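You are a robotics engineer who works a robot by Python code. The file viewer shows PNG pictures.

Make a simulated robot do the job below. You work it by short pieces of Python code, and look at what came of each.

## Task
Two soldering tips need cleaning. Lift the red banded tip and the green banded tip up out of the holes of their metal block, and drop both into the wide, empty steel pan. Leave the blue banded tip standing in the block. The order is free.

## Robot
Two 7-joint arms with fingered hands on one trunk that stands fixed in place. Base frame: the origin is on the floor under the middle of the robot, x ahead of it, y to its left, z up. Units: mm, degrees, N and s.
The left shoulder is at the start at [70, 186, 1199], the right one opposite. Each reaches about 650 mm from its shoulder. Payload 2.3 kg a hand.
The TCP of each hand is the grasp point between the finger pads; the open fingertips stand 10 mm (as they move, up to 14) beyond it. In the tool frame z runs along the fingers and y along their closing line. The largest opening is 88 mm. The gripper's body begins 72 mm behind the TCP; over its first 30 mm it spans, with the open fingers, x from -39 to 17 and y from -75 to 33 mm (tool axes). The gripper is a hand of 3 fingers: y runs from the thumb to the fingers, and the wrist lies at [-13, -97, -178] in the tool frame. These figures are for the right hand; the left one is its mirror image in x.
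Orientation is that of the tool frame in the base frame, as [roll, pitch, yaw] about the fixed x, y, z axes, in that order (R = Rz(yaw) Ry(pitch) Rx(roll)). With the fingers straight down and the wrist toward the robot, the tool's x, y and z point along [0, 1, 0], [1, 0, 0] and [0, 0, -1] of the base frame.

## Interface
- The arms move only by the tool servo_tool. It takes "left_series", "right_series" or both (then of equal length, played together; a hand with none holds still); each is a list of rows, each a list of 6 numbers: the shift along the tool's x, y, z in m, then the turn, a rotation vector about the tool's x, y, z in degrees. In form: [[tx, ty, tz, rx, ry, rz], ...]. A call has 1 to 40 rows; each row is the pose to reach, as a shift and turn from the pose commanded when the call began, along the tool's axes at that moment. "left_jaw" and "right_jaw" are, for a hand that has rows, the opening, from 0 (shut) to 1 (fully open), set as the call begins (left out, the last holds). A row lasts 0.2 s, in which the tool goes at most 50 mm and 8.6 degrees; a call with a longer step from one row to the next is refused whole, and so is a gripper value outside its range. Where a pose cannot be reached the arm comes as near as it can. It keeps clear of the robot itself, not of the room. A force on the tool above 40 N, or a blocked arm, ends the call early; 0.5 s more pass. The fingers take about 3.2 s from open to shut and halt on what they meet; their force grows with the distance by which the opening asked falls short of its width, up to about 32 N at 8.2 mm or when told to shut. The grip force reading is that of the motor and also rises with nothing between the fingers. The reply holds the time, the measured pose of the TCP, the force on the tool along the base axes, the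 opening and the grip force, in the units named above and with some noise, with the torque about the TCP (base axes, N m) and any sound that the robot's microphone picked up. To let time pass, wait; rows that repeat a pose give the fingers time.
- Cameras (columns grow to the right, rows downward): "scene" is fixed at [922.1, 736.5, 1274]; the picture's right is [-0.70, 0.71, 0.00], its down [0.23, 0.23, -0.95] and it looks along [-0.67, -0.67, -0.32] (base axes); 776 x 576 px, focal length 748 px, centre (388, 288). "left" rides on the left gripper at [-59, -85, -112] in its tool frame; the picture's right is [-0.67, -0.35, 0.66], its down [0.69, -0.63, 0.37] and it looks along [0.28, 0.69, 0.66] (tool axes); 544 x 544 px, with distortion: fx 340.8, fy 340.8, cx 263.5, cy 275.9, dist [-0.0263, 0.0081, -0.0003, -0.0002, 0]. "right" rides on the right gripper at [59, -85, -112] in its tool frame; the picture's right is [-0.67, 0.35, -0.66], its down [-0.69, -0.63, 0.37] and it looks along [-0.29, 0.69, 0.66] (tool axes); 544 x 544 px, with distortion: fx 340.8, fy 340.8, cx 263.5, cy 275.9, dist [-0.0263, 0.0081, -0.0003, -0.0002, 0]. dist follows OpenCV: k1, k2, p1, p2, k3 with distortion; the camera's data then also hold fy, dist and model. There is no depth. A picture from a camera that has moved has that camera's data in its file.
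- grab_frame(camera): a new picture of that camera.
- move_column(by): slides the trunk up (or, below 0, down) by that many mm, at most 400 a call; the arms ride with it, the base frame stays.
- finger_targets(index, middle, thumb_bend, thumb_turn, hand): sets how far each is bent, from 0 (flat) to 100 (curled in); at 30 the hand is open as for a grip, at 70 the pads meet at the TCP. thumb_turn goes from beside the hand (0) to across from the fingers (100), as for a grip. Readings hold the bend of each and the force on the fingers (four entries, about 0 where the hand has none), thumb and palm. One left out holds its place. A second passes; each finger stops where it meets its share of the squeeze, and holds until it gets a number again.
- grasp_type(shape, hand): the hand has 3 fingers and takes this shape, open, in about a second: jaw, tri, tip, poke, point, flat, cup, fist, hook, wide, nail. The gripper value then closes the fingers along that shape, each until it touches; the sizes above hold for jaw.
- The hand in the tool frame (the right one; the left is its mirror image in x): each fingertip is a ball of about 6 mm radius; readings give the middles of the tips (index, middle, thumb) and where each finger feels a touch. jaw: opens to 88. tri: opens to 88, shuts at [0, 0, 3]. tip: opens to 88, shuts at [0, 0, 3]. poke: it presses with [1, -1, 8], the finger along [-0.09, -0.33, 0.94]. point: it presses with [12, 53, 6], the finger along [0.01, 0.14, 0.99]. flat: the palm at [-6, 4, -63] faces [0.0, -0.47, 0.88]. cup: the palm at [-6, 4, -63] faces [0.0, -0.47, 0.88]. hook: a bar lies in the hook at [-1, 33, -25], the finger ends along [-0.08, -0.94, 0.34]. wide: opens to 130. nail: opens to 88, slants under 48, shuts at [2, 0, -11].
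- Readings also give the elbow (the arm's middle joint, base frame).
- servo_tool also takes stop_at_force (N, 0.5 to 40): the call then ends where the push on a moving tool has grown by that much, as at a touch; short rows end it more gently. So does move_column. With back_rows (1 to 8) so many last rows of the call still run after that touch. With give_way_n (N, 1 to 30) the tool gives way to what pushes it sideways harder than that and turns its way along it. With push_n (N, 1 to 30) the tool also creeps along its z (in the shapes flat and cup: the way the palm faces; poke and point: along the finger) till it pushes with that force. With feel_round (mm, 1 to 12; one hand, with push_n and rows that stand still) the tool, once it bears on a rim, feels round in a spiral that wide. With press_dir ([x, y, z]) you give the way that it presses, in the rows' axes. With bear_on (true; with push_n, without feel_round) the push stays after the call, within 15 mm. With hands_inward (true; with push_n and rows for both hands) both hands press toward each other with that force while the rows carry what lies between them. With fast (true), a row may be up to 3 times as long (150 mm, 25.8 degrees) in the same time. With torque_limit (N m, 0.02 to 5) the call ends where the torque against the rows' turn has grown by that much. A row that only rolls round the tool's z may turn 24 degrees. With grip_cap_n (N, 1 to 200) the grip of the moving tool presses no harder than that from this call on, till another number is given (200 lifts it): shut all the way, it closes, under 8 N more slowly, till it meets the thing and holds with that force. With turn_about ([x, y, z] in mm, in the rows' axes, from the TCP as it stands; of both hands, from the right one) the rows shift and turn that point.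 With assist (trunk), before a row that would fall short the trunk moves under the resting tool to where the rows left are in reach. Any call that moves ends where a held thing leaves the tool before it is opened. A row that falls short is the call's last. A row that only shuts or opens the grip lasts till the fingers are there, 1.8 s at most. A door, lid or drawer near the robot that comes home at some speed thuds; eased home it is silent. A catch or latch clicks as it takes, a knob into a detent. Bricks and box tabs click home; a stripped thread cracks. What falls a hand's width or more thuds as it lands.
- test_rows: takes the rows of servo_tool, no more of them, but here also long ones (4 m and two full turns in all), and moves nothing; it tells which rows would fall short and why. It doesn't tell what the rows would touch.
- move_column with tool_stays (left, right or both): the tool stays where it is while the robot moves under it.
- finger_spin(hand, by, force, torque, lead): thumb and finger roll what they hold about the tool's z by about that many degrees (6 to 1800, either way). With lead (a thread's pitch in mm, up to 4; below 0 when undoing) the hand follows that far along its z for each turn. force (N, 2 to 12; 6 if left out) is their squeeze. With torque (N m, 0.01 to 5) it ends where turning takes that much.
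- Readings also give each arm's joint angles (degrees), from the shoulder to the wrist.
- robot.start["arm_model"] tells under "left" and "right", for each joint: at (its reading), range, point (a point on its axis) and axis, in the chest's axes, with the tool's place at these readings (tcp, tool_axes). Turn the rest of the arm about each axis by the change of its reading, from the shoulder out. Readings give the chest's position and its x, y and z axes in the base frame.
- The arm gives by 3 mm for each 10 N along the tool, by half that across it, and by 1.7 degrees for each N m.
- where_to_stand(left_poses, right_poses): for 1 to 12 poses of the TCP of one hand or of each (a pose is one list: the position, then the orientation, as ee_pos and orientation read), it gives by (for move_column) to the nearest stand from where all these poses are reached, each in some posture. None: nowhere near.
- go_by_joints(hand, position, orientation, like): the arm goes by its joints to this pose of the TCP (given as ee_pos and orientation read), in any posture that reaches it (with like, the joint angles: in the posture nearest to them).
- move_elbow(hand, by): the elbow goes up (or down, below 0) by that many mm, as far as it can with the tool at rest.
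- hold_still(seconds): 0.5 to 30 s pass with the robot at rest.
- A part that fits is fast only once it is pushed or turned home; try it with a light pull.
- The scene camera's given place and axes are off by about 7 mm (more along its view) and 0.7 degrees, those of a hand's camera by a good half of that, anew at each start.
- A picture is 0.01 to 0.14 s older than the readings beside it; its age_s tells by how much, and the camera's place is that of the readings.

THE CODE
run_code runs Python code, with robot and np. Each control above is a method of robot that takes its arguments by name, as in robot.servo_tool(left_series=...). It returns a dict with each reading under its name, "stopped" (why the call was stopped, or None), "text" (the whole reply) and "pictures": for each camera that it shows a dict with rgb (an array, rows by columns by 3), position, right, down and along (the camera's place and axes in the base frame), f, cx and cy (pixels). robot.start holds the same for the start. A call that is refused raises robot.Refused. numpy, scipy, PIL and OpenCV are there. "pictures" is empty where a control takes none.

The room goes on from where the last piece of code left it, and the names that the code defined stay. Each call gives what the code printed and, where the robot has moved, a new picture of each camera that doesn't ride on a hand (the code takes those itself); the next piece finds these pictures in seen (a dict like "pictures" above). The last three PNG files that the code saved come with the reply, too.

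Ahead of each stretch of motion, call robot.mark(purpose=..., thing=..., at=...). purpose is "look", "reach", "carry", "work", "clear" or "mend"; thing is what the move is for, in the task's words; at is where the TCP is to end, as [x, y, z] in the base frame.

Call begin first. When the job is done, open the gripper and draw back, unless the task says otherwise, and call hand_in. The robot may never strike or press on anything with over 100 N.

Request:
begin()

```text
The code runs in /workdir/runs/start0.
t: 0.0
left_ee_pos: [289.1, 351.8, 1180.3]
left_orientation: [179.9, 0.0, 90.0]
left_wrist_force: [-0.4, -0.2, -0.1]
left_moment: [0.01, 0.0, 0.02]
left_grip_width: 87.4
left_grasp_force: 0.1
left_shape: jaw
left_bend: [30.0, 30.0, 30.0, 97.0]
left_finger forces: [0.1, 0.0, 0.1, 0.0, 0.0, 0.0]
left_fingertips: [[-5.3, 49.4, 2.0], [9.2, 50.4, 3.2], [-0.1, -50.6, 0.8]]
left_joint angles: [157.3, -13.0, -77.9, 118.3, -114.5, 72.8, 81.5]
left_elbow: [162.8, 154.7, 1404.3]
right_ee_pos: [454.3, -28.6, 1125.2]
right_orientation: [-179.9, -0.1, 90.0]
right_wrist_force: [-0.4, 0.4, -0.5]
right_moment: [0.0, 0.0, 0.01]
right_grip_width: 87.5
right_grasp_force: 0.1
right_shape: jaw
right_bend: [30.0, 30.0, 30.0, 97.0]
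right_finger forces: [0.0, 0.0, 0.1, 0.0, 0.0, 0.0]
right_fingertips: [[5.9, 49.5, 1.6], [-9.1, 49.9, 3.9], [-0.1, -50.5, 0.9]]
right_joint angles: [158.3, -17.4, 18.6, 94.2, -16.2, -26.5, 38.8]
right_elbow: [168.2, -109.0, 1391.0]
trunk travel left (down, up): [-757.0, 83.0]
chest position: [3.5, 2.4, 1198.9]
chest axes: [[1.0, 0.0004, -0.0037], [-0.0004, 1.0, -0.0018], [0.0037, 0.0018, 1.0]]
at 0 s; pictures: scene
```

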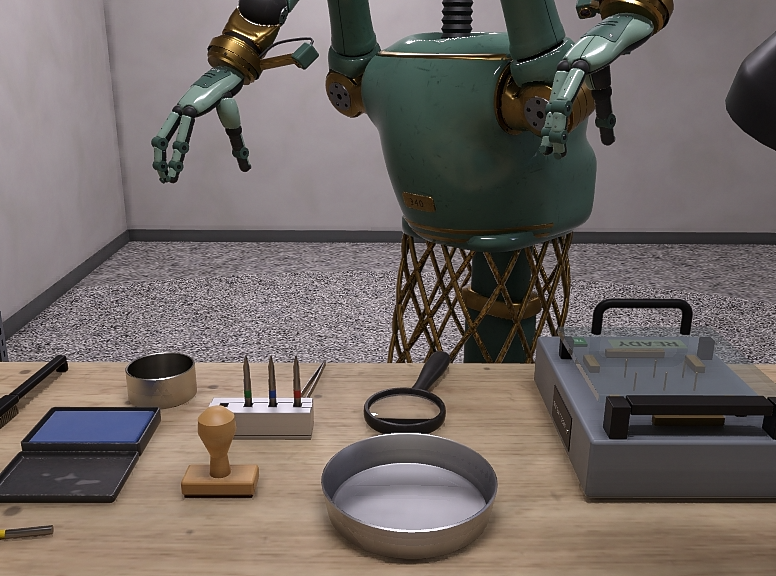

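```python
from PIL import Image
import cv2, json
print(robot.start.keys())
P={}
for c in ['scene','left','right']:
    r=robot.grab_frame(camera=c)
    p=r['pictures'][c]; P[c]=p
    print(c,{k:v for k,v in p.items() if k!='rgb'})
Image.fromarray(P['left']['rgb']).resize((1088,1088),Image.LANCZOS).save('l.png')
Image.fromarray(P['right']['rgb']).resize((1088,1088),Image.LANCZOS).save('r.png')
Image.fromarray(P['scene']['rgb']).crop((170,330,370,510)).resize((1200,1080),Image.BICUBIC).save('s.png')
print(robot.start['arm_model'])
```

```text
dict_keys(['stopped', 'text', 't', 'left_ee_pos', 'left_orientation', 'left_wrist_force', 'left_moment', 'left_grip_width', 'left_grasp_force', 'left_shape', 'left_bend', 'left_finger forces', 'left_fingertips', 'left_joint angles', 'left_elbow', 'right_ee_pos', 'right_orientation', 'right_wrist_force', 'right_moment', 'right_grip_width', 'right_grasp_force', 'right_shape', 'right_bend', 'right_finger forces', 'right_fingertips', 'right_joint angles', 'right_elbow', 'trunk travel left (down, up)', 'chest position', 'chest axes', 'pictures', 'arm_model'])
scene {'position': array([ 922.1,  736.5, 1274. ]), 'right': array([-0.705 ,  0.7092,  0.    ]), 'down': array([ 0.2272,  0.2259, -0.9473]), 'along': array([-0.6718, -0.6678, -0.3204]), 'f': 747.5, 'cx': 388.0, 'cy': 288.0, 'age_s': 0.039}
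left {'position': array([ 203. ,  292.4, 1292.5]), 'right': array([-0.3495, -0.6694, -0.6556]), 'down': array([-0.6288,  0.6863, -0.3656]), 'along': array([ 0.6946,  0.2844, -0.6607]), 'f': 340.8, 'cx': 263.5, 'cy': 275.9, 'fy': 340.8, 'dist': array([-0.0263,  0.0081, -0.0003, -0.0002,  0.    ]), 'model': 'radial', 'age_s': 0.035}
right {'position': array([ 368.6,   30.1, 1237.7]), 'right': array([ 0.3494, -0.6692,  0.6558]), 'down': array([-0.6283, -0.6866, -0.3659]), 'along': array([ 0.6951, -0.2841, -0.6603]), 'f': 340.8, 'cx': 263.5, 'cy': 275.9, 'fy': 340.8, 'dist': array([-0.0263,  0.0081, -0.0003, -0.0002,  0.    ]), 'model': 'radial', 'age_s': 0.027}
{'left': {'at': [157.27, -12.99, -77.85, 118.26, -114.48, 72.83, 81.53], 'range': [[-66.0, 170.0], [-23.0, 147.0], [-147.0, 147.0], [2.0, 144.0], [-164.0, 164.0], [-115.0, 115.0], [-172.0, 172.0]], 'point': [[65.5, 130.0, 0.2], [65.5, 183.8, 0.3], [91.2, 168.2, 62.1], [157.3, 153.9, 209.0], [172.6, 223.6, 207.2], [182.4, 359.5, 161.7], [215.8, 359.6, 118.0]], 'axis': [[0.0, -1.0, -0.0018], [-0.9237, -0.0007, 0.383], [-0.3732, 0.2263, -0.8997], [-0.885, 0.2043, 0.4185], [-0.0686, -0.946, 0.3168], [-0.7859, -0.1444, -0.6012], [-0.6073, -0.002, 0.7944]], 'slides': [False, False, False, False, False, False, False], 'tcp': [280.5, 347.3, -15.5], 'tool_axes': [[0.0011, 1.0, 0.0034], [1.0, -0.0011, 0.0069], [0.0069, 0.0034, -1.0]]}, 'right': {'at': [158.32, -17.37, 18.57, 94.24, -16.23, -26.53, 38.81], 'range': [[-66.0, 170.0], [-23.0, 147.0], [-147.0, 147.0], [2.0, 144.0], [-164.0, 164.0], [-115.0, 115.0], [-172.0, 172.0]], 'point': [[65.5, -134.4, -0.3], [65.5, -188.1, -0.4], [89.5, -167.7, 60.6], [165.0, -113.2, 193.0], [229.8, -86.8, 178.9], [347.5, -46.3, 107.2], [380.8, -46.1, 63.5]], 'axis': [[0.0, -1.0, -0.0018], [0.9306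, 0.0007, -0.3659], [0.3492, 0.2969, 0.8888], [-0.4, 0.905, -0.1451], [0.8193, 0.282, -0.4993], [0.4989, -0.7798, 0.3782], [0.6068, 0.0027, -0.7949]], 'slides': [False, False, False, False, False, False, False], 'tcp': [445.4, -33.0, -70.0], 'tool_axes': [[-0.0009, 1.0, 0.0028], [1.0, 0.0009, 0.0062], [0.0062, 0.0028, -1.0]]}}
at 0 s; pictures: l.png, r.png, s.png
```

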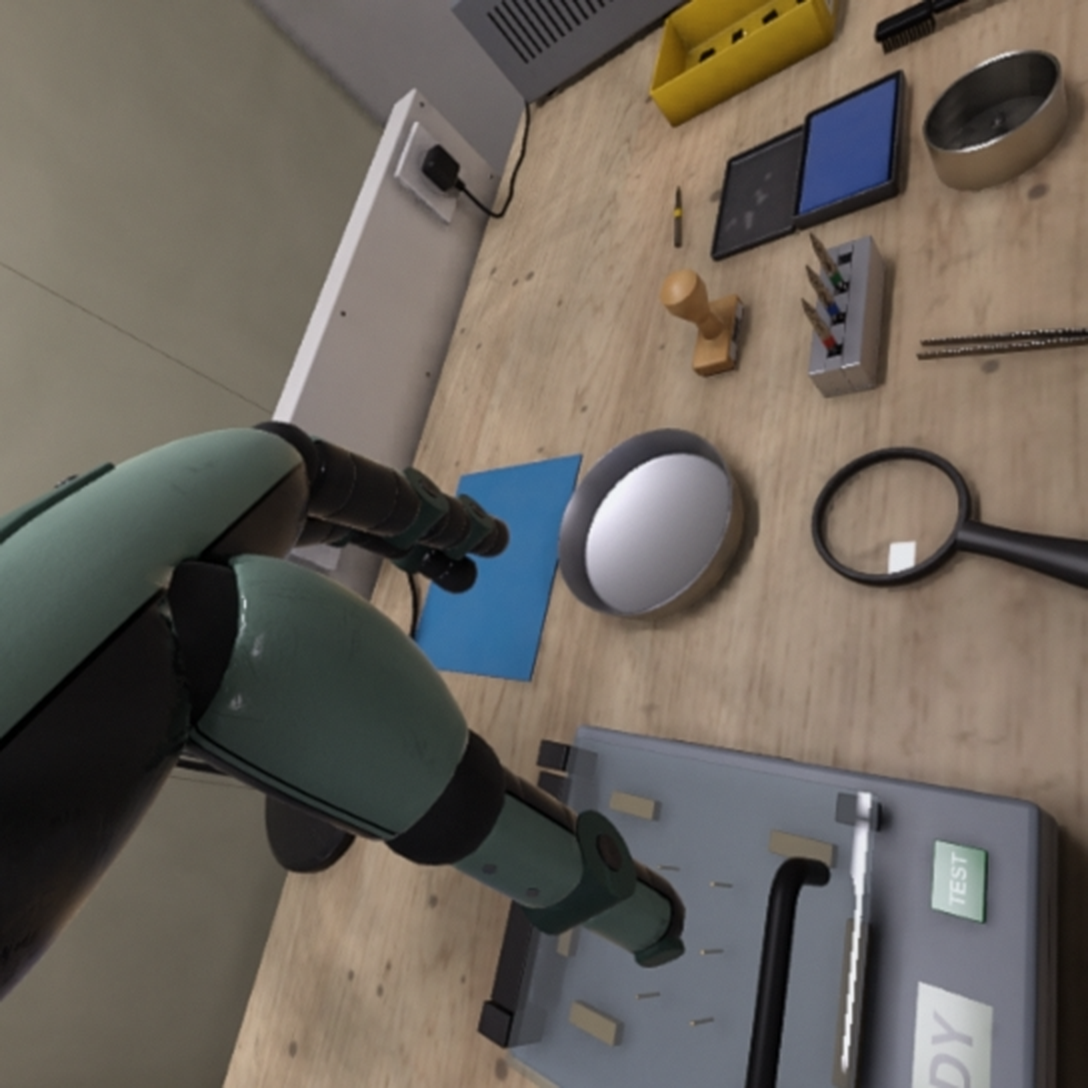

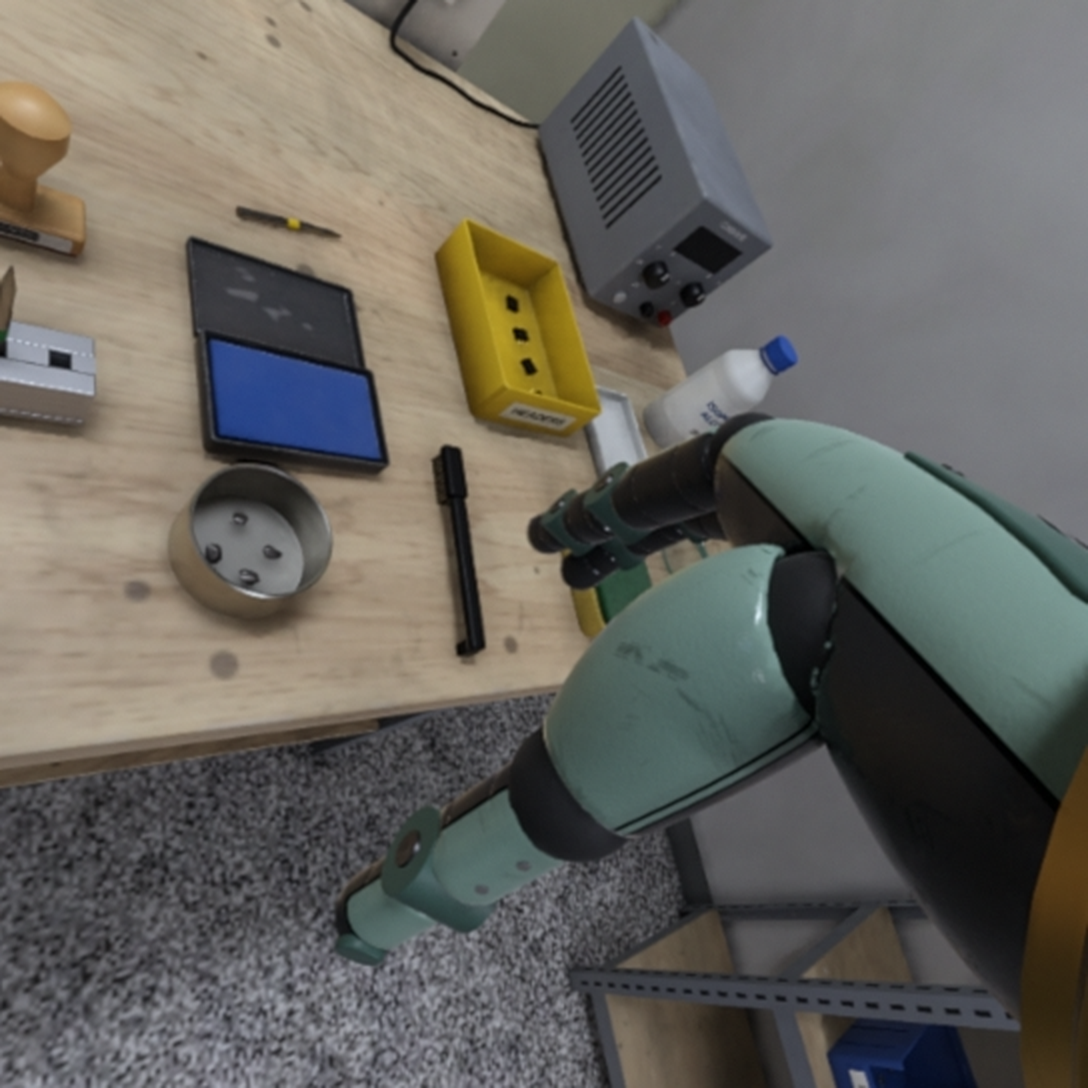

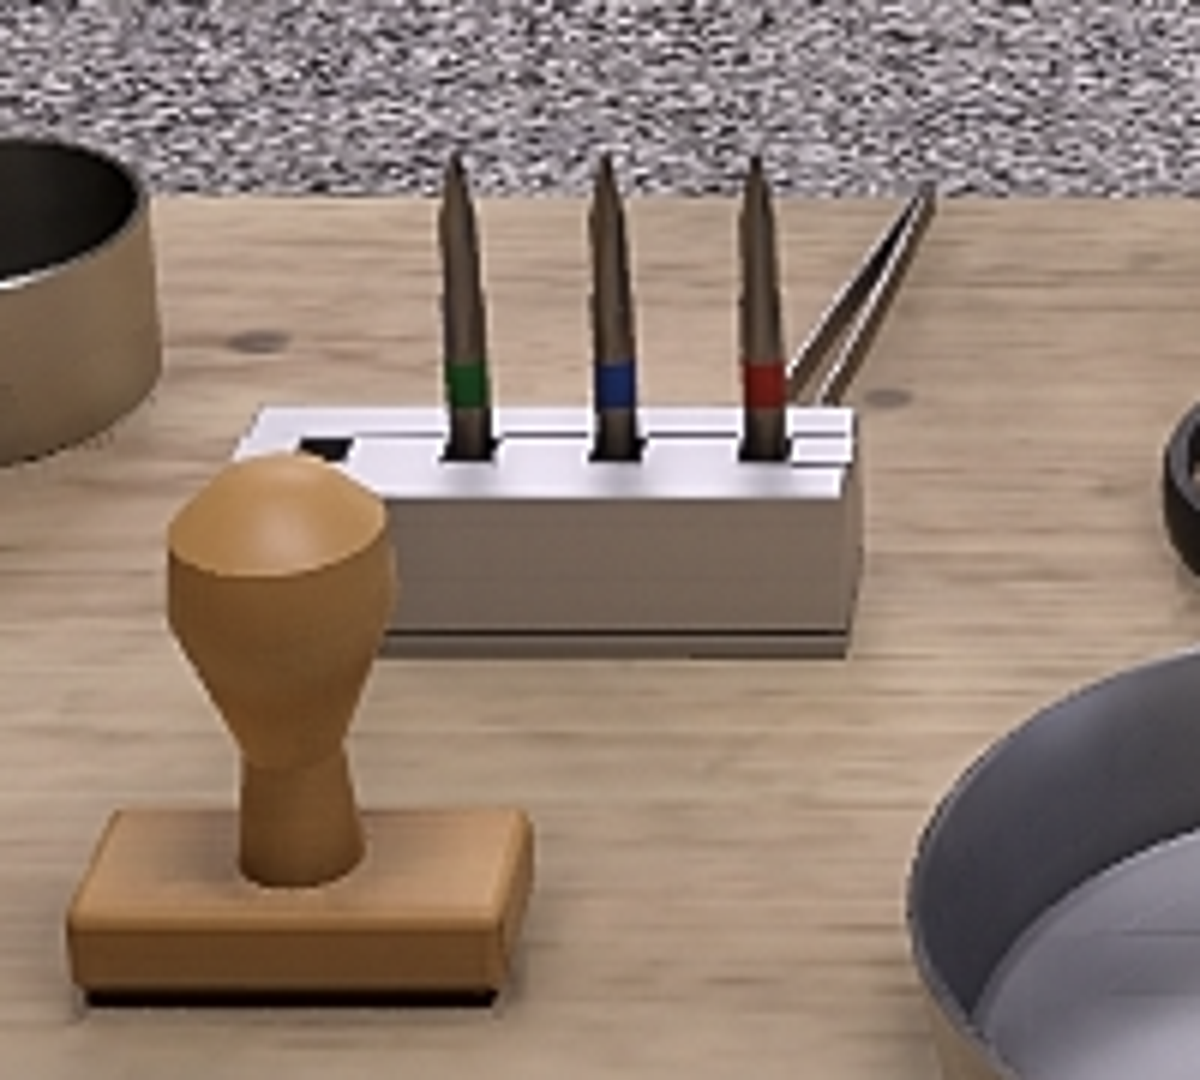

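```python
def avg(c,n=8):
    ims=[]
    for i in range(n):
        p=robot.grab_frame(camera=c)['pictures'][c]; ims.append(p['rgb'].astype(float))
    p=dict(p); p['rgb']=np.clip(np.mean(ims,0),0,255).astype(np.uint8); return p
for c in P: P[c]=avg(c)
from PIL import ImageDraw
def crop(p,box,s,name,grid=10,pts=None):
    im=Image.fromarray(p['rgb']).crop(box).resize(((box[2]-box[0])*s,(box[3]-box[1])*s),Image.BICUBIC)
    d=ImageDraw.Draw(im)
    for x in range((box[0]//grid+1)*grid,box[2],grid):
        X=(x-box[0]+0.5)*s; d.line([(X,0),(X,10)],fill='yellow'); d.text((X+2,10),str(x),fill='yellow')
    for y in range((box[1]//grid+1)*grid,box[3],grid):
        Y=(y-box[1]+0.5)*s; d.line([(0,Y),(10,Y)],fill='yellow'); d.text((12,Y-5),str(y),fill='yellow')
    if pts is not None:
        for u,v in pts:
            X=(u-box[0]+0.5)*s;Y=(v-box[1]+0.5)*s
            d.line([(X-5,Y),(X+5,Y)],fill='cyan');d.line([(X,Y-5),(X,Y+5)],fill='cyan')
    im.save(name)
crop(P['left'],(320,80,460,210),8,'l.png')
crop(P['right'],(0,30,200,250),5,'r.png')
crop(P['scene'],(0,340,330,550),4,'s.png')
```

```text
at 0 s; pictures: l.png, r.png, s.png
```

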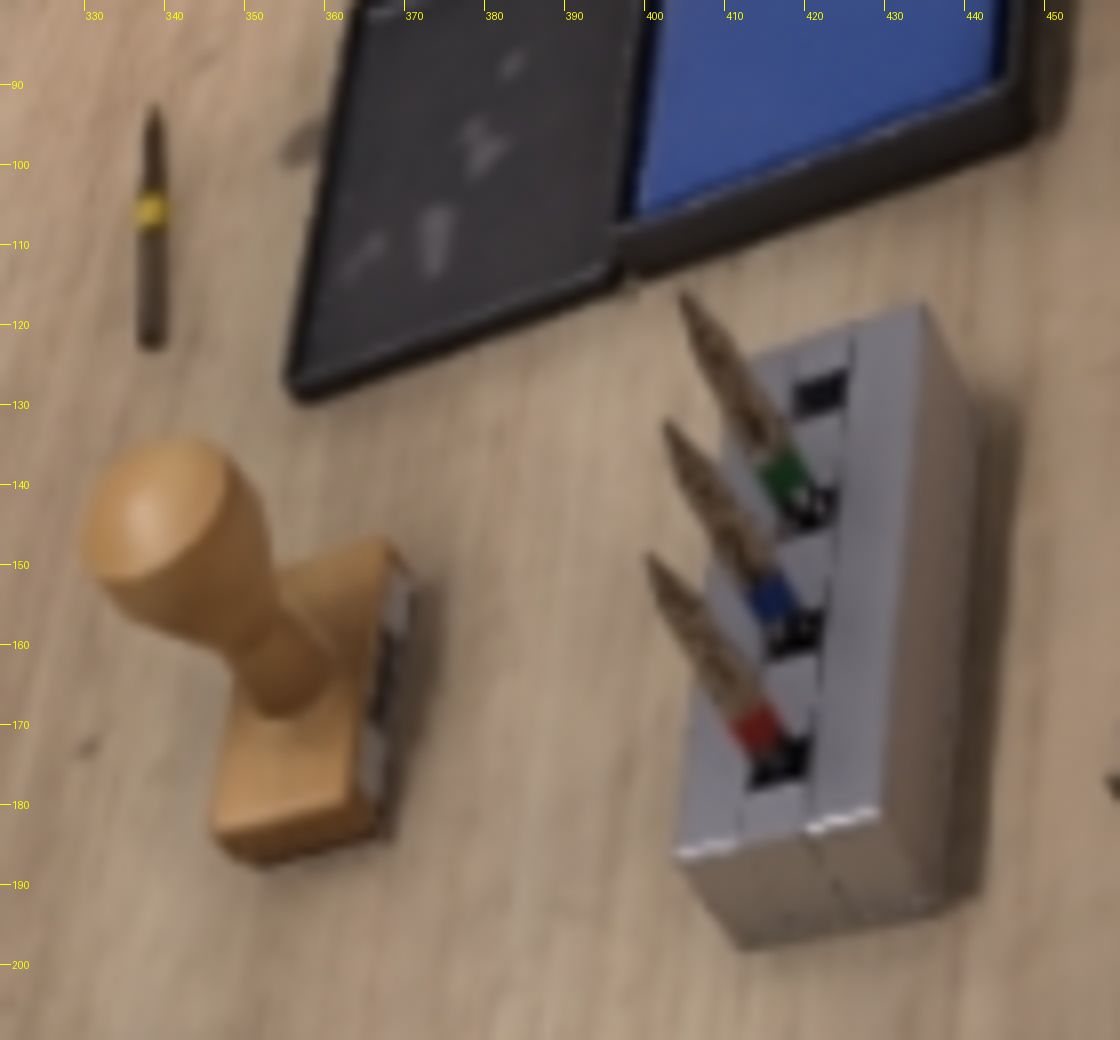

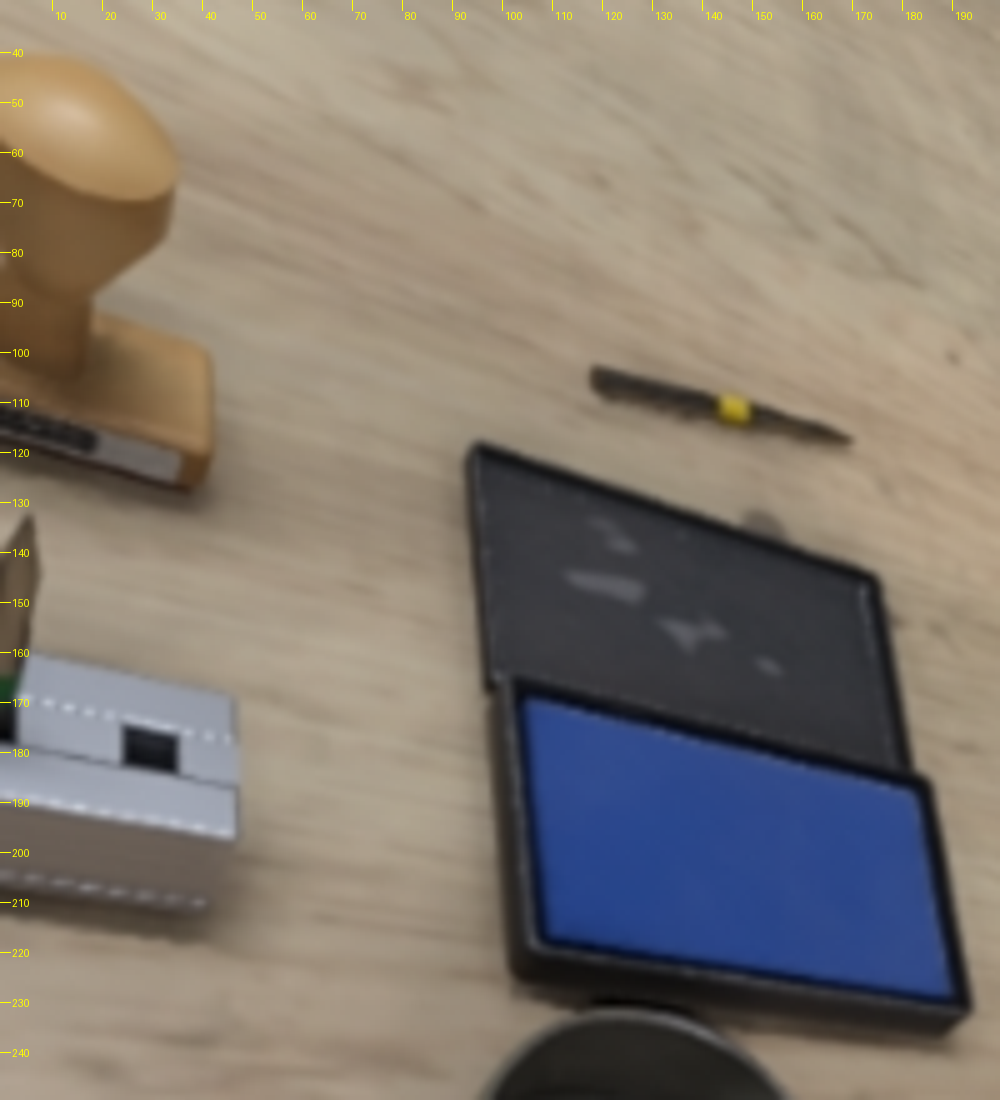

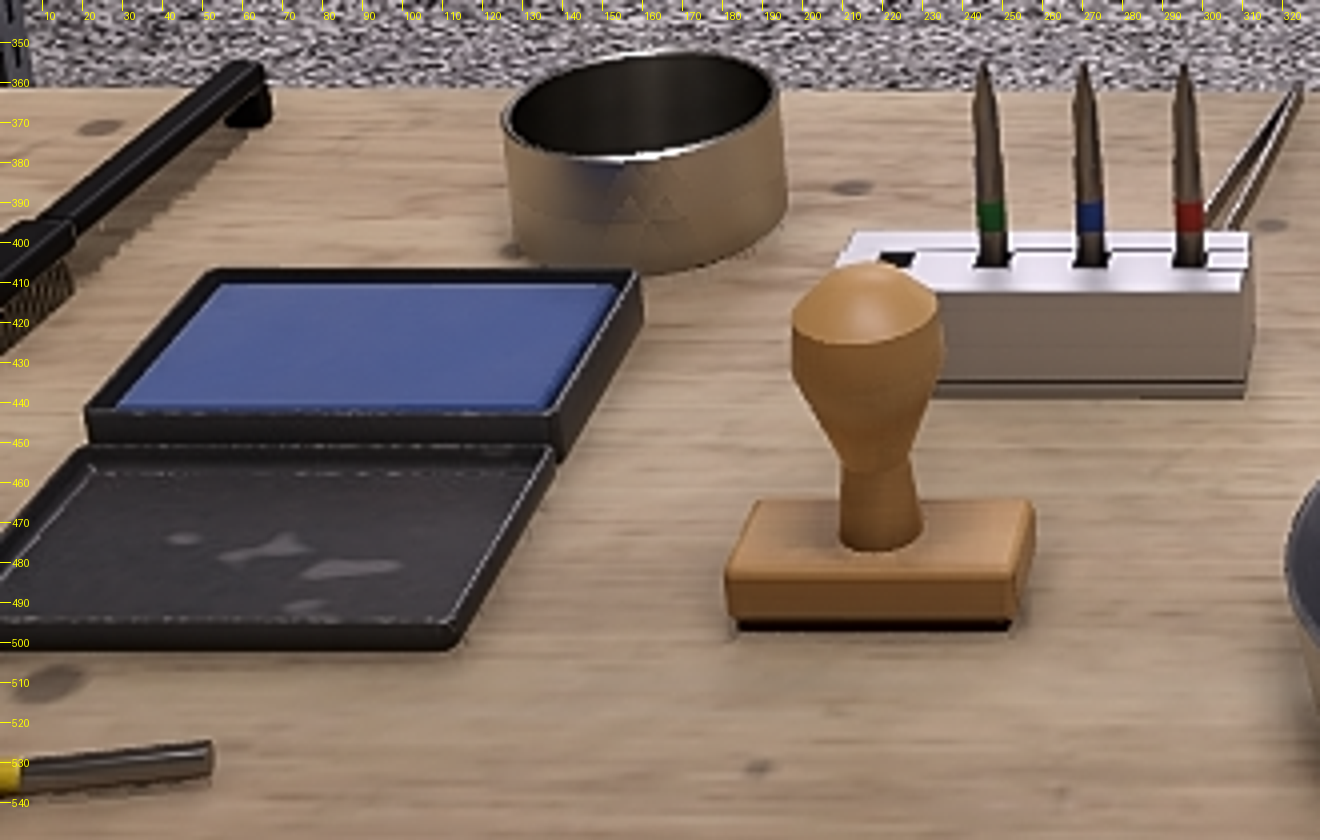

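```python
from scipy.spatial.transform import Rotation as Rot
from scipy.optimize import least_squares
def camR(p): 
    M=np.array([p['right'],p['down'],p['along']],float).T
    U,_,Vt=np.linalg.svd(M); return U@Vt
def proj(p,X,e=np.zeros(6)):
    R=camR(p); c=np.array(p['position'])+R@e[:3]; R=R@Rot.from_rotvec(np.radians(e[3:])).as_matrix()
    q=(np.atleast_2d(X)-c)@R; x=q[:,0]/q[:,2]; y=q[:,1]/q[:,2]
    if 'dist' in p:
        k1,k2,p1,p2,k3=p['dist']; r2=x*x+y*y; f=1+k1*r2+k2*r2**2+k3*r2**3
        x,y=x*f+2*p1*x*y+p2*(r2+2*x*x), y*f+p1*(r2+2*y*y)+2*p2*x*y
    return np.c_[p['f']*x+p['cx'],p.get('fy',p['f'])*y+p['cy']].squeeze()
def ray(p,uv,e=np.zeros(6)):
    R=camR(p); c=np.array(p['position'])+R@e[:3]; R=R@Rot.from_rotvec(np.radians(e[3:])).as_matrix()
    K=np.array([[p['f'],0,p['cx']],[0,p.get('fy',p['f']),p['cy']],[0,0,1]])
    xy=cv2.undistortPoints(np.array([[uv]],float),K,np.array(p.get('dist',np.zeros(5)),float))[0,0]
    d=R@np.r_[xy,1]; return c,d/np.linalg.norm(d)
def tri(rs):
    A=sum(np.eye(3)-np.outer(d,d) for c,d in rs); b=sum((np.eye(3)-np.outer(d,d))@c for c,d in rs)
    return np.linalg.solve(A,b)
V={'L0':('left',P['left']),'R0':('right',P['right']),'S0':('scene',P['scene'])}
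O={'L0':dict(ga=(404.9,115.75),ba=(402.9,132.1),ra=(400.5,148.5),gb=(417.6,138.9),bb=(415.9,154.5),rb=(414.1,170.75),hole=(422.1,128.6),c_ne=(434.75,117.25),c_nr=(429.25,181.1),c_fr=(404,186.5),b_fr=(412.25,198.4),yb=(338.4,105.75),ybutt=(338.5,122.9),ya=(338.9,92.4),p_hb=(399,106.6),p_rb=(443.5,88.5),k2=(330.5,172.75),spot=(383.6,87.6),k3=(519,95),k5=(495,182.5)),
'R0':dict(ga=(5.3,132.3),hole=(29.7,179.3),c_ne=(47.1,197.3),yb=(146.5,111.3),ybutt=(118.1,105.7),ya=(170.1,117.7),p_hb=(104.1,168.3),p_rb=(108.5,216.5),p_rf=(190.1,229.1),spot=(153.1,162.5),k3=(68,295),k4=(255,322)),
'S0':dict(ga=(245.5,355.25),ba=(270.5,355.25),ra=(295.5,355.25),gb=(247.25,393.75),bb=(272,393.75),rb=(296.75,393.75),hole=(223.5,404.5),c_ne=(212.75,397.5),c_nr=(312,397.75),c_fr=(310.5,412.5),b_fr=(310.75,439),ybutt=(52.5,528.75),p_rb=(153.75,410.5),p_rf=(54.75,410.25),spot=(45.25,474.25),k2=(189,531.5),k3=(212.75,386.5),k4=(24.5,371.25),k5=(317.25,396))}
KN=[] # (view, X, uv, sigma)
def bundle(verbose=True):
    names=sorted({n for o in O.values() for n in o if sum(n in oo for oo in O.values())>1})
    X0=np.array([tri([ray(V[v][1],O[v][n]) for v in O if n in O[v]]) for n in names])
    cams=['scene','left','right']; sig={'scene':np.array([4,4,7,.4,.4,.4]),'left':np.array([2.3,2.3,3,.25,.25,.25]),'right':np.array([2.3,2.3,3,.25,.25,.25])}
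    def f(z):
        E={c:z[6*i:6*i+6] for i,c in enumerate(cams)}; X=dict(zip(names,z[18:].reshape(-1,3))); r=[E[c]/sig[c] for c in cams]
        for v in O:
            ns=[n for n in O[v] if n in X]
            r.append(((proj(V[v][1],np.array([X[n] for n in ns]),E[V[v][0]])-np.array([O[v][n] for n in ns]))/SV.get(v,0.6)).ravel())
        for v,x,uv,s in KN: r.append((proj(V[v][1],x,E[V[v][0]])-uv)/s)
        return np.concatenate(r)
    s=least_squares(f,np.r_[np.zeros(18),X0.ravel()],loss='soft_l1',f_scale=2)
    z=s.x;E={c:z[6*i:6*i+6] for i,c in enumerate(cams)}; X=dict(zip(names,z[18:].reshape(-1,3)))
    sd=np.sqrt(np.diag(np.linalg.inv(s.jac.T@s.jac)))[18:].reshape(-1,3)
    if verbose:
        for c in cams: print(c,E[c].round(2))
        for i,n in enumerate(names): print(n,X0[i].round(1),X[n].round(1),sd[i].round(1),[ (v,(proj(V[v][1],X[n],E[V[v][0]])-O[v][n]).round(1).tolist()) for v in O if n in O[v]])
        for v,x,uv,s_ in KN: print(v,(proj(V[v][1],x,E[V[v][0]])-uv).round(1))
    return E,X
SV={}
E,X=bundle()
def pose(r,h): return np.array(r[h+'_ee_pos'],float),Rot.from_euler('xyz',r[h+'_orientation'],degrees=True).as_matrix()
def tipsW(r,h):
    p,R=pose(r,h); return p+np.array(r[h+'_fingertips'])@R.T
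s=robot.start
crop(P['left'],(190,220,370,500),4,'l.png',pts=proj(P['left'],tipsW(s,'left'),E['left']))
crop(P['right'],(150,220,330,500),4,'r.png',pts=proj(P['right'],tipsW(s,'right'),E['right']))
crop(P['scene'],(130,90,640,200),3,'s.png',grid=20,pts=proj(P['scene'],np.r_[tipsW(s,'left'),tipsW(s,'right')],E['scene']))
```

```text
scene [-4.48 -1.3   3.29  0.08  0.13 -0.29]
left [ 0.27  2.65  0.8  -0.01 -0.06 -0.04]
right [ 1.12 -0.58 -0.28  0.08 -0.06 -0.15]
b_fr [513.8 218.9 896.5] [513.2 219.4 897.6] [2.7 2.2 3.5] [('L0', [-0.0, 0.4]), ('S0', [-0.2, -0.2])]
ba [529.  180.9 980.1] [529.2 181.4 980.5] [2.7 2.1 3. ] [('L0', [0.0, 0.3]), ('S0', [-0.2, -0.2])]
bb [529.  180.8 937.6] [529.  181.4 938.5] [2.7 2.1 3.3] [('L0', [-0.1, -0.7]), ('S0', [0.4, 0.3])]
c_fr [513.3 219.  926.1] [512.9 219.5 926.9] [2.7 2.1 3.3] [('L0', [0.0, 0.7]), ('S0', [-0.4, -0.3])]
c_ne [562.6 125.6 926. ] [562.7 126.1 926.4] [2.8 2.2 3.4] [('L0', [0.5, -0.3]), ('R0', [0.0, -0.4]), ('S0', [0.2, 0.3])]
c_nr [492.  196.5 925.9] [491.8 197.  926.8] [2.6 2.1 3.4] [('L0', [0.0, 0.0]), ('S0', [-0.0, -0.0])]
ga [546.1 163.7 980.3] [546.5 164.3 980.6] [2.7 2.1 3. ] [('L0', [-0.0, 0.5]), ('R0', [-0.0, 0.1]), ('S0', [-0.3, -0.3])]
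gb [546.3 163.5 937.7] [546.3 164.1 938.5] [2.8 2.2 3.3] [('L0', [-0.1, -0.6]), ('S0', [0.4, 0.3])]
hole [563.8 146.1 926.5] [563.8 146.6 926.9] [2.8 2.2 3.3] [('L0', [0.2, 0.2]), ('R0', [-0.1, -0.1]), ('S0', [-0.2, -0.1])]
k2 [676.  262.  896.3] [675.1 262.8 897.3] [3.4 2.4 3.4] [('L0', [0.0, 0.4]), ('S0', [-0.1, -0.1])]
k3 [516.4  50.  896.3] [516.6  50.5 896.7] [2.7 2.4 3.8] [('L0', [-0.1, -0.1]), ('R0', [0.1, 0.0]), ('S0', [0.1, 0.1])]
k4 [ 652.3 -140.   895.6] [ 652.6 -139.2  897.1] [3.6 3.8 4.2] [('R0', [0.1, -0.0]), ('S0', [0.0, 0.0])]
k5 [447.9 151.  895.5] [447.6 151.7 896.7] [2.5 2.2 3.7] [('L0', [-0.0, -0.0]), ('S0', [0.0, 0.0])]
p_hb [645.9 124.9 914.6] [649.2 126.2 910.8] [3.6 2.3 3.8] [('L0', [-0.2, -0.1]), ('R0', [-0.1, 0.1])]
p_rb [604.8  80.8 910.9] [605.   81.6 911.3] [3.1 2.4 3.5] [('L0', [-0.4, 0.7]), ('R0', [0.7, 0.3]), ('S0', [0.3, -0.2])]
p_rf [676.6  10.4 909.7] [676.7  10.7 911.3] [3.5 2.7 3.7] [('R0', [-0.0, 0.0]), ('S0', [-0.0, -0.0])]
ra [512.2 198.2 980.3] [512.3 198.7 980.8] [2.6 2.1 3. ] [('L0', [0.0, 0.4]), ('S0', [-0.3, -0.2])]
rb [511.7 198.3 937.6] [511.7 198.7 938.6] [2.7 2.1 3.3] [('L0', [-0.0, -0.8]), ('S0', [0.5, 0.3])]
spot [725.1 102.9 899.5] [724.9 104.  900.2] [3.7 2.5 3.6] [('L0', [-0.2, -0.2]), ('R0', [-0.1, 0.2]), ('S0', [0.1, 0.0])]
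ya [814.6 140.7 903.3] [818.6 142.5 900.2] [5.5 2.6 4.4] [('L0', [-0.2, -0.1]), ('R0', [-0.1, 0.2])]
yb [782.4 162.5 905.3] [786.1 164.4 902.1] [5.  2.5 4.2] [('L0', [-0.0, -0.0]), ('R0', [-0.0, 0.0])]
ybutt [753.3 186.8 899.3] [752.5 187.4 900.3] [3.8 2.4 3.5] [('L0', [0.5, -0.8]), ('R0', [-0.4, -0.3]), ('S0', [-0.0, 0.2])]
at 0 s; pictures: l.png, r.png, s.png
```

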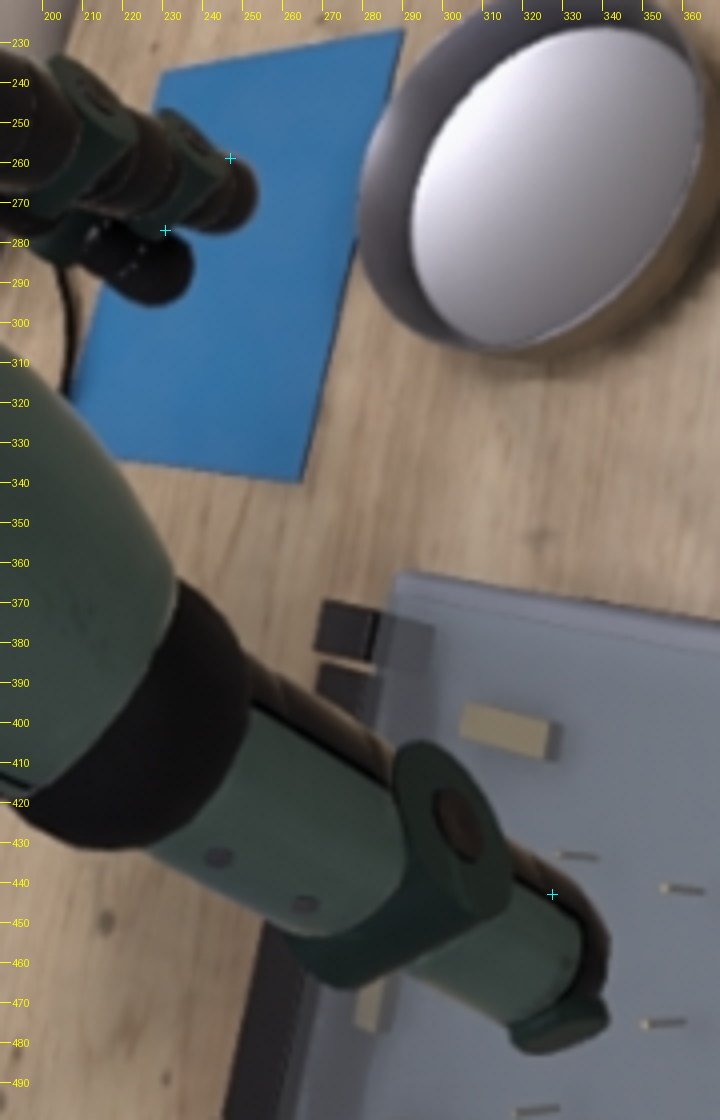

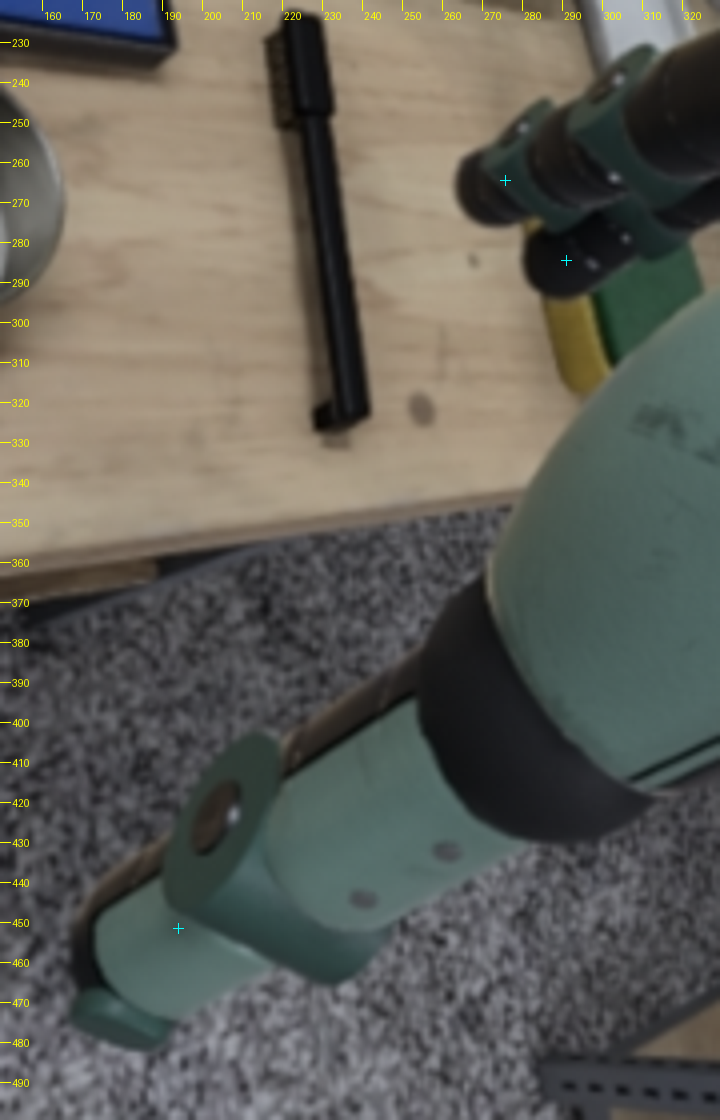

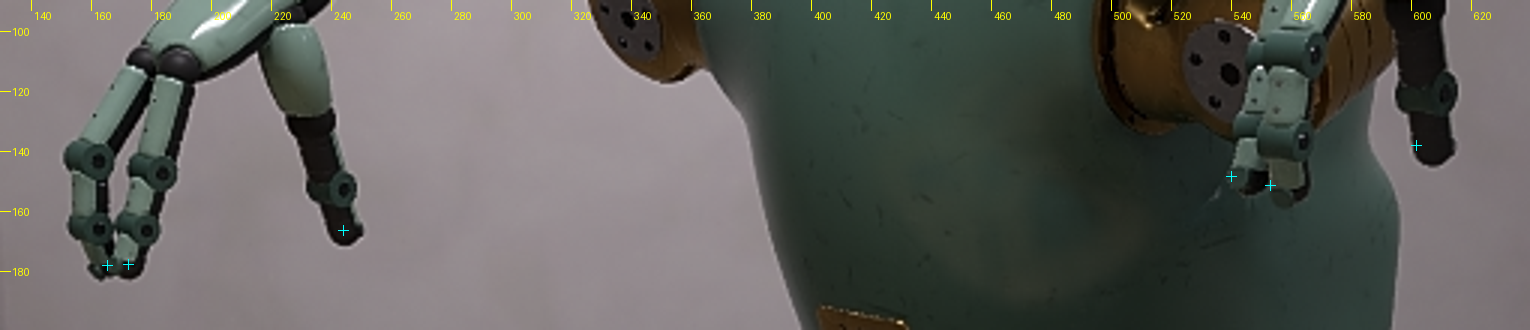

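```python
TL=tipsW(s,'left');TR=tipsW(s,'right')
KN=[('L0',TL[0],(243.75,267.75),1.2),('L0',TL[1],(227.75,285.75),1.2),('L0',TL[2],(323,455),3),
('R0',TR[0],(273.75,265.5),1.2),('R0',TR[1],(290.5,283.75),1.2),('R0',TR[2],(187,454),3),
('S0',TR[0],(172.2,178.2),1),('S0',TR[1],(164.5,178.5),1),('S0',TR[2],(244.2,166.5),1),
('S0',TL[0],(546.2,149.5),1),('S0',TL[1],(559.5,152.2),1),('S0',TL[2],(607.2,138.8),1)]
E,X=bundle()
crop(P['left'],(270,200,390,320),8,'l.png')
crop(P['scene'],(310,420,510,570),6,'s.png')
crop(P['scene'],(130,0,340,200),5,'r.png',pts=proj(P['scene'],TR,E['scene']))
```

```text
scene [-8.25 -3.95 13.6   0.07  0.2  -0.33]
left [ 1.95 -1.8   1.59 -0.04 -0.06  0.03]
right [ 2.38 -0.6   1.19  0.05 -0.15 -0.15]
b_fr [513.8 218.9 896.5] [512.6 216.3 901.3] [1.1 0.9 1. ] [('L0', [-0.0, 0.3]), ('S0', [-0.2, -0.1])]
ba [529.  180.9 980.1] [528.5 178.7 983.1] [1.  0.9 0.9] [('L0', [0.0, 0.3]), ('S0', [-0.2, -0.2])]
bb [529.  180.8 937.6] [528.2 178.7 941.6] [1.  0.9 1. ] [('L0', [-0.1, -0.7]), ('S0', [0.4, 0.3])]
c_fr [513.3 219.  926.1] [512.3 216.4 930.2] [1.1 0.9 1. ] [('L0', [0.0, 0.7]), ('S0', [-0.4, -0.3])]
c_ne [562.6 125.6 926. ] [561.5 124.1 929.6] [0.9 0.9 0.9] [('L0', [0.5, -0.3]), ('R0', [0.0, -0.4]), ('S0', [0.1, 0.3])]
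c_nr [492.  196.5 925.9] [491.4 194.1 930.1] [1.  0.9 0.9] [('L0', [-0.0, -0.0]), ('S0', [0.0, 0.0])]
ga [546.1 163.7 980.3] [545.5 161.7 983.2] [0.9 0.8 0.8] [('L0', [-0.0, 0.5]), ('R0', [-0.0, 0.1]), ('S0', [-0.3, -0.3])]
gb [546.3 163.5 937.7] [545.4 161.6 941.6] [1. 1. 1.] [('L0', [-0.1, -0.6]), ('S0', [0.3, 0.3])]
hole [563.8 146.1 926.5] [562.6 144.3 930.2] [1.  0.9 0.9] [('L0', [0.2, 0.2]), ('R0', [-0.1, -0.1]), ('S0', [-0.2, -0.1])]
k2 [676.  262.  896.3] [672.7 259.3 901. ] [1.4 1.2 1.2] [('L0', [0.0, 0.3]), ('S0', [-0.1, -0.1])]
k3 [516.4  50.  896.3] [515.8  49.3 900.2] [0.9 0.9 1. ] [('L0', [-0.2, -0.1]), ('R0', [0.0, 0.2]), ('S0', [0.1, 0.0])]
k4 [ 652.3 -140.   895.6] [ 650.  -137.9  900.5] [1.1 1.5 1.3] [('R0', [-0.1, 0.0]), ('S0', [-0.0, -0.0])]
k5 [447.9 151.  895.5] [447.6 149.3 900.3] [1.  0.9 1. ] [('L0', [-0.0, -0.1]), ('S0', [0.1, 0.1])]
p_hb [645.9 124.9 914.6] [646.8 124.2 914.3] [1.8 1.  1.8] [('L0', [-0.1, -0.1]), ('R0', [-0.1, 0.1])]
p_rb [604.8  80.8 910.9] [603.2  80.1 914.6] [1. 1. 1.] [('L0', [-0.4, 0.8]), ('R0', [0.7, 0.3]), ('S0', [0.2, -0.3])]
p_rf [676.6  10.4 909.7] [674.   10.1 914.6] [1.  1.2 1.1] [('R0', [-0.1, 0.0]), ('S0', [-0.1, -0.0])]
ra [512.2 198.2 980.3] [511.8 195.8 983.4] [1.  0.8 0.9] [('L0', [0.0, 0.4]), ('S0', [-0.3, -0.2])]
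rb [511.7 198.3 937.6] [511.1 195.8 941.7] [1.  0.9 1. ] [('L0', [-0.0, -0.8]), ('S0', [0.5, 0.3])]
spot [725.1 102.9 899.5] [721.7 102.3 903.7] [1.1 1.2 1.2] [('L0', [-0.2, -0.1]), ('R0', [-0.0, 0.2]), ('S0', [0.0, 0.0])]
ya [814.6 140.7 903.3] [814.  140.2 903.9] [3.4 1.3 2.5] [('L0', [-0.1, -0.1]), ('R0', [-0.1, 0.1])]
yb [782.4 162.5 905.3] [781.9 161.9 905.8] [3.  1.3 2.3] [('L0', [0.1, 0.0]), ('R0', [0.0, -0.0])]
ybutt [753.3 186.8 899.3] [749.  184.7 903.9] [1.3 1.2 1.3] [('L0', [0.5, -0.7]), ('R0', [-0.3, -0.3]), ('S0', [-0.0, 0.2])]
L0 [ 0.2 -0.5]
L0 [ 0.1 -0.7]
L0 [0.1 2. ]
R0 [ 0.5 -1. ]
R0 [-1.   0.8]
R0 [ 3.1 -0.4]
S0 [-0.1  0.3]
S0 [0.5 0.3]
S0 [0.4 0.3]
S0 [-0.4 -0.4]
S0 [-0.5  0.1]
S0 [ 0.4 -0.1]
at 0 s; pictures: l.png, s.png, r.png
```

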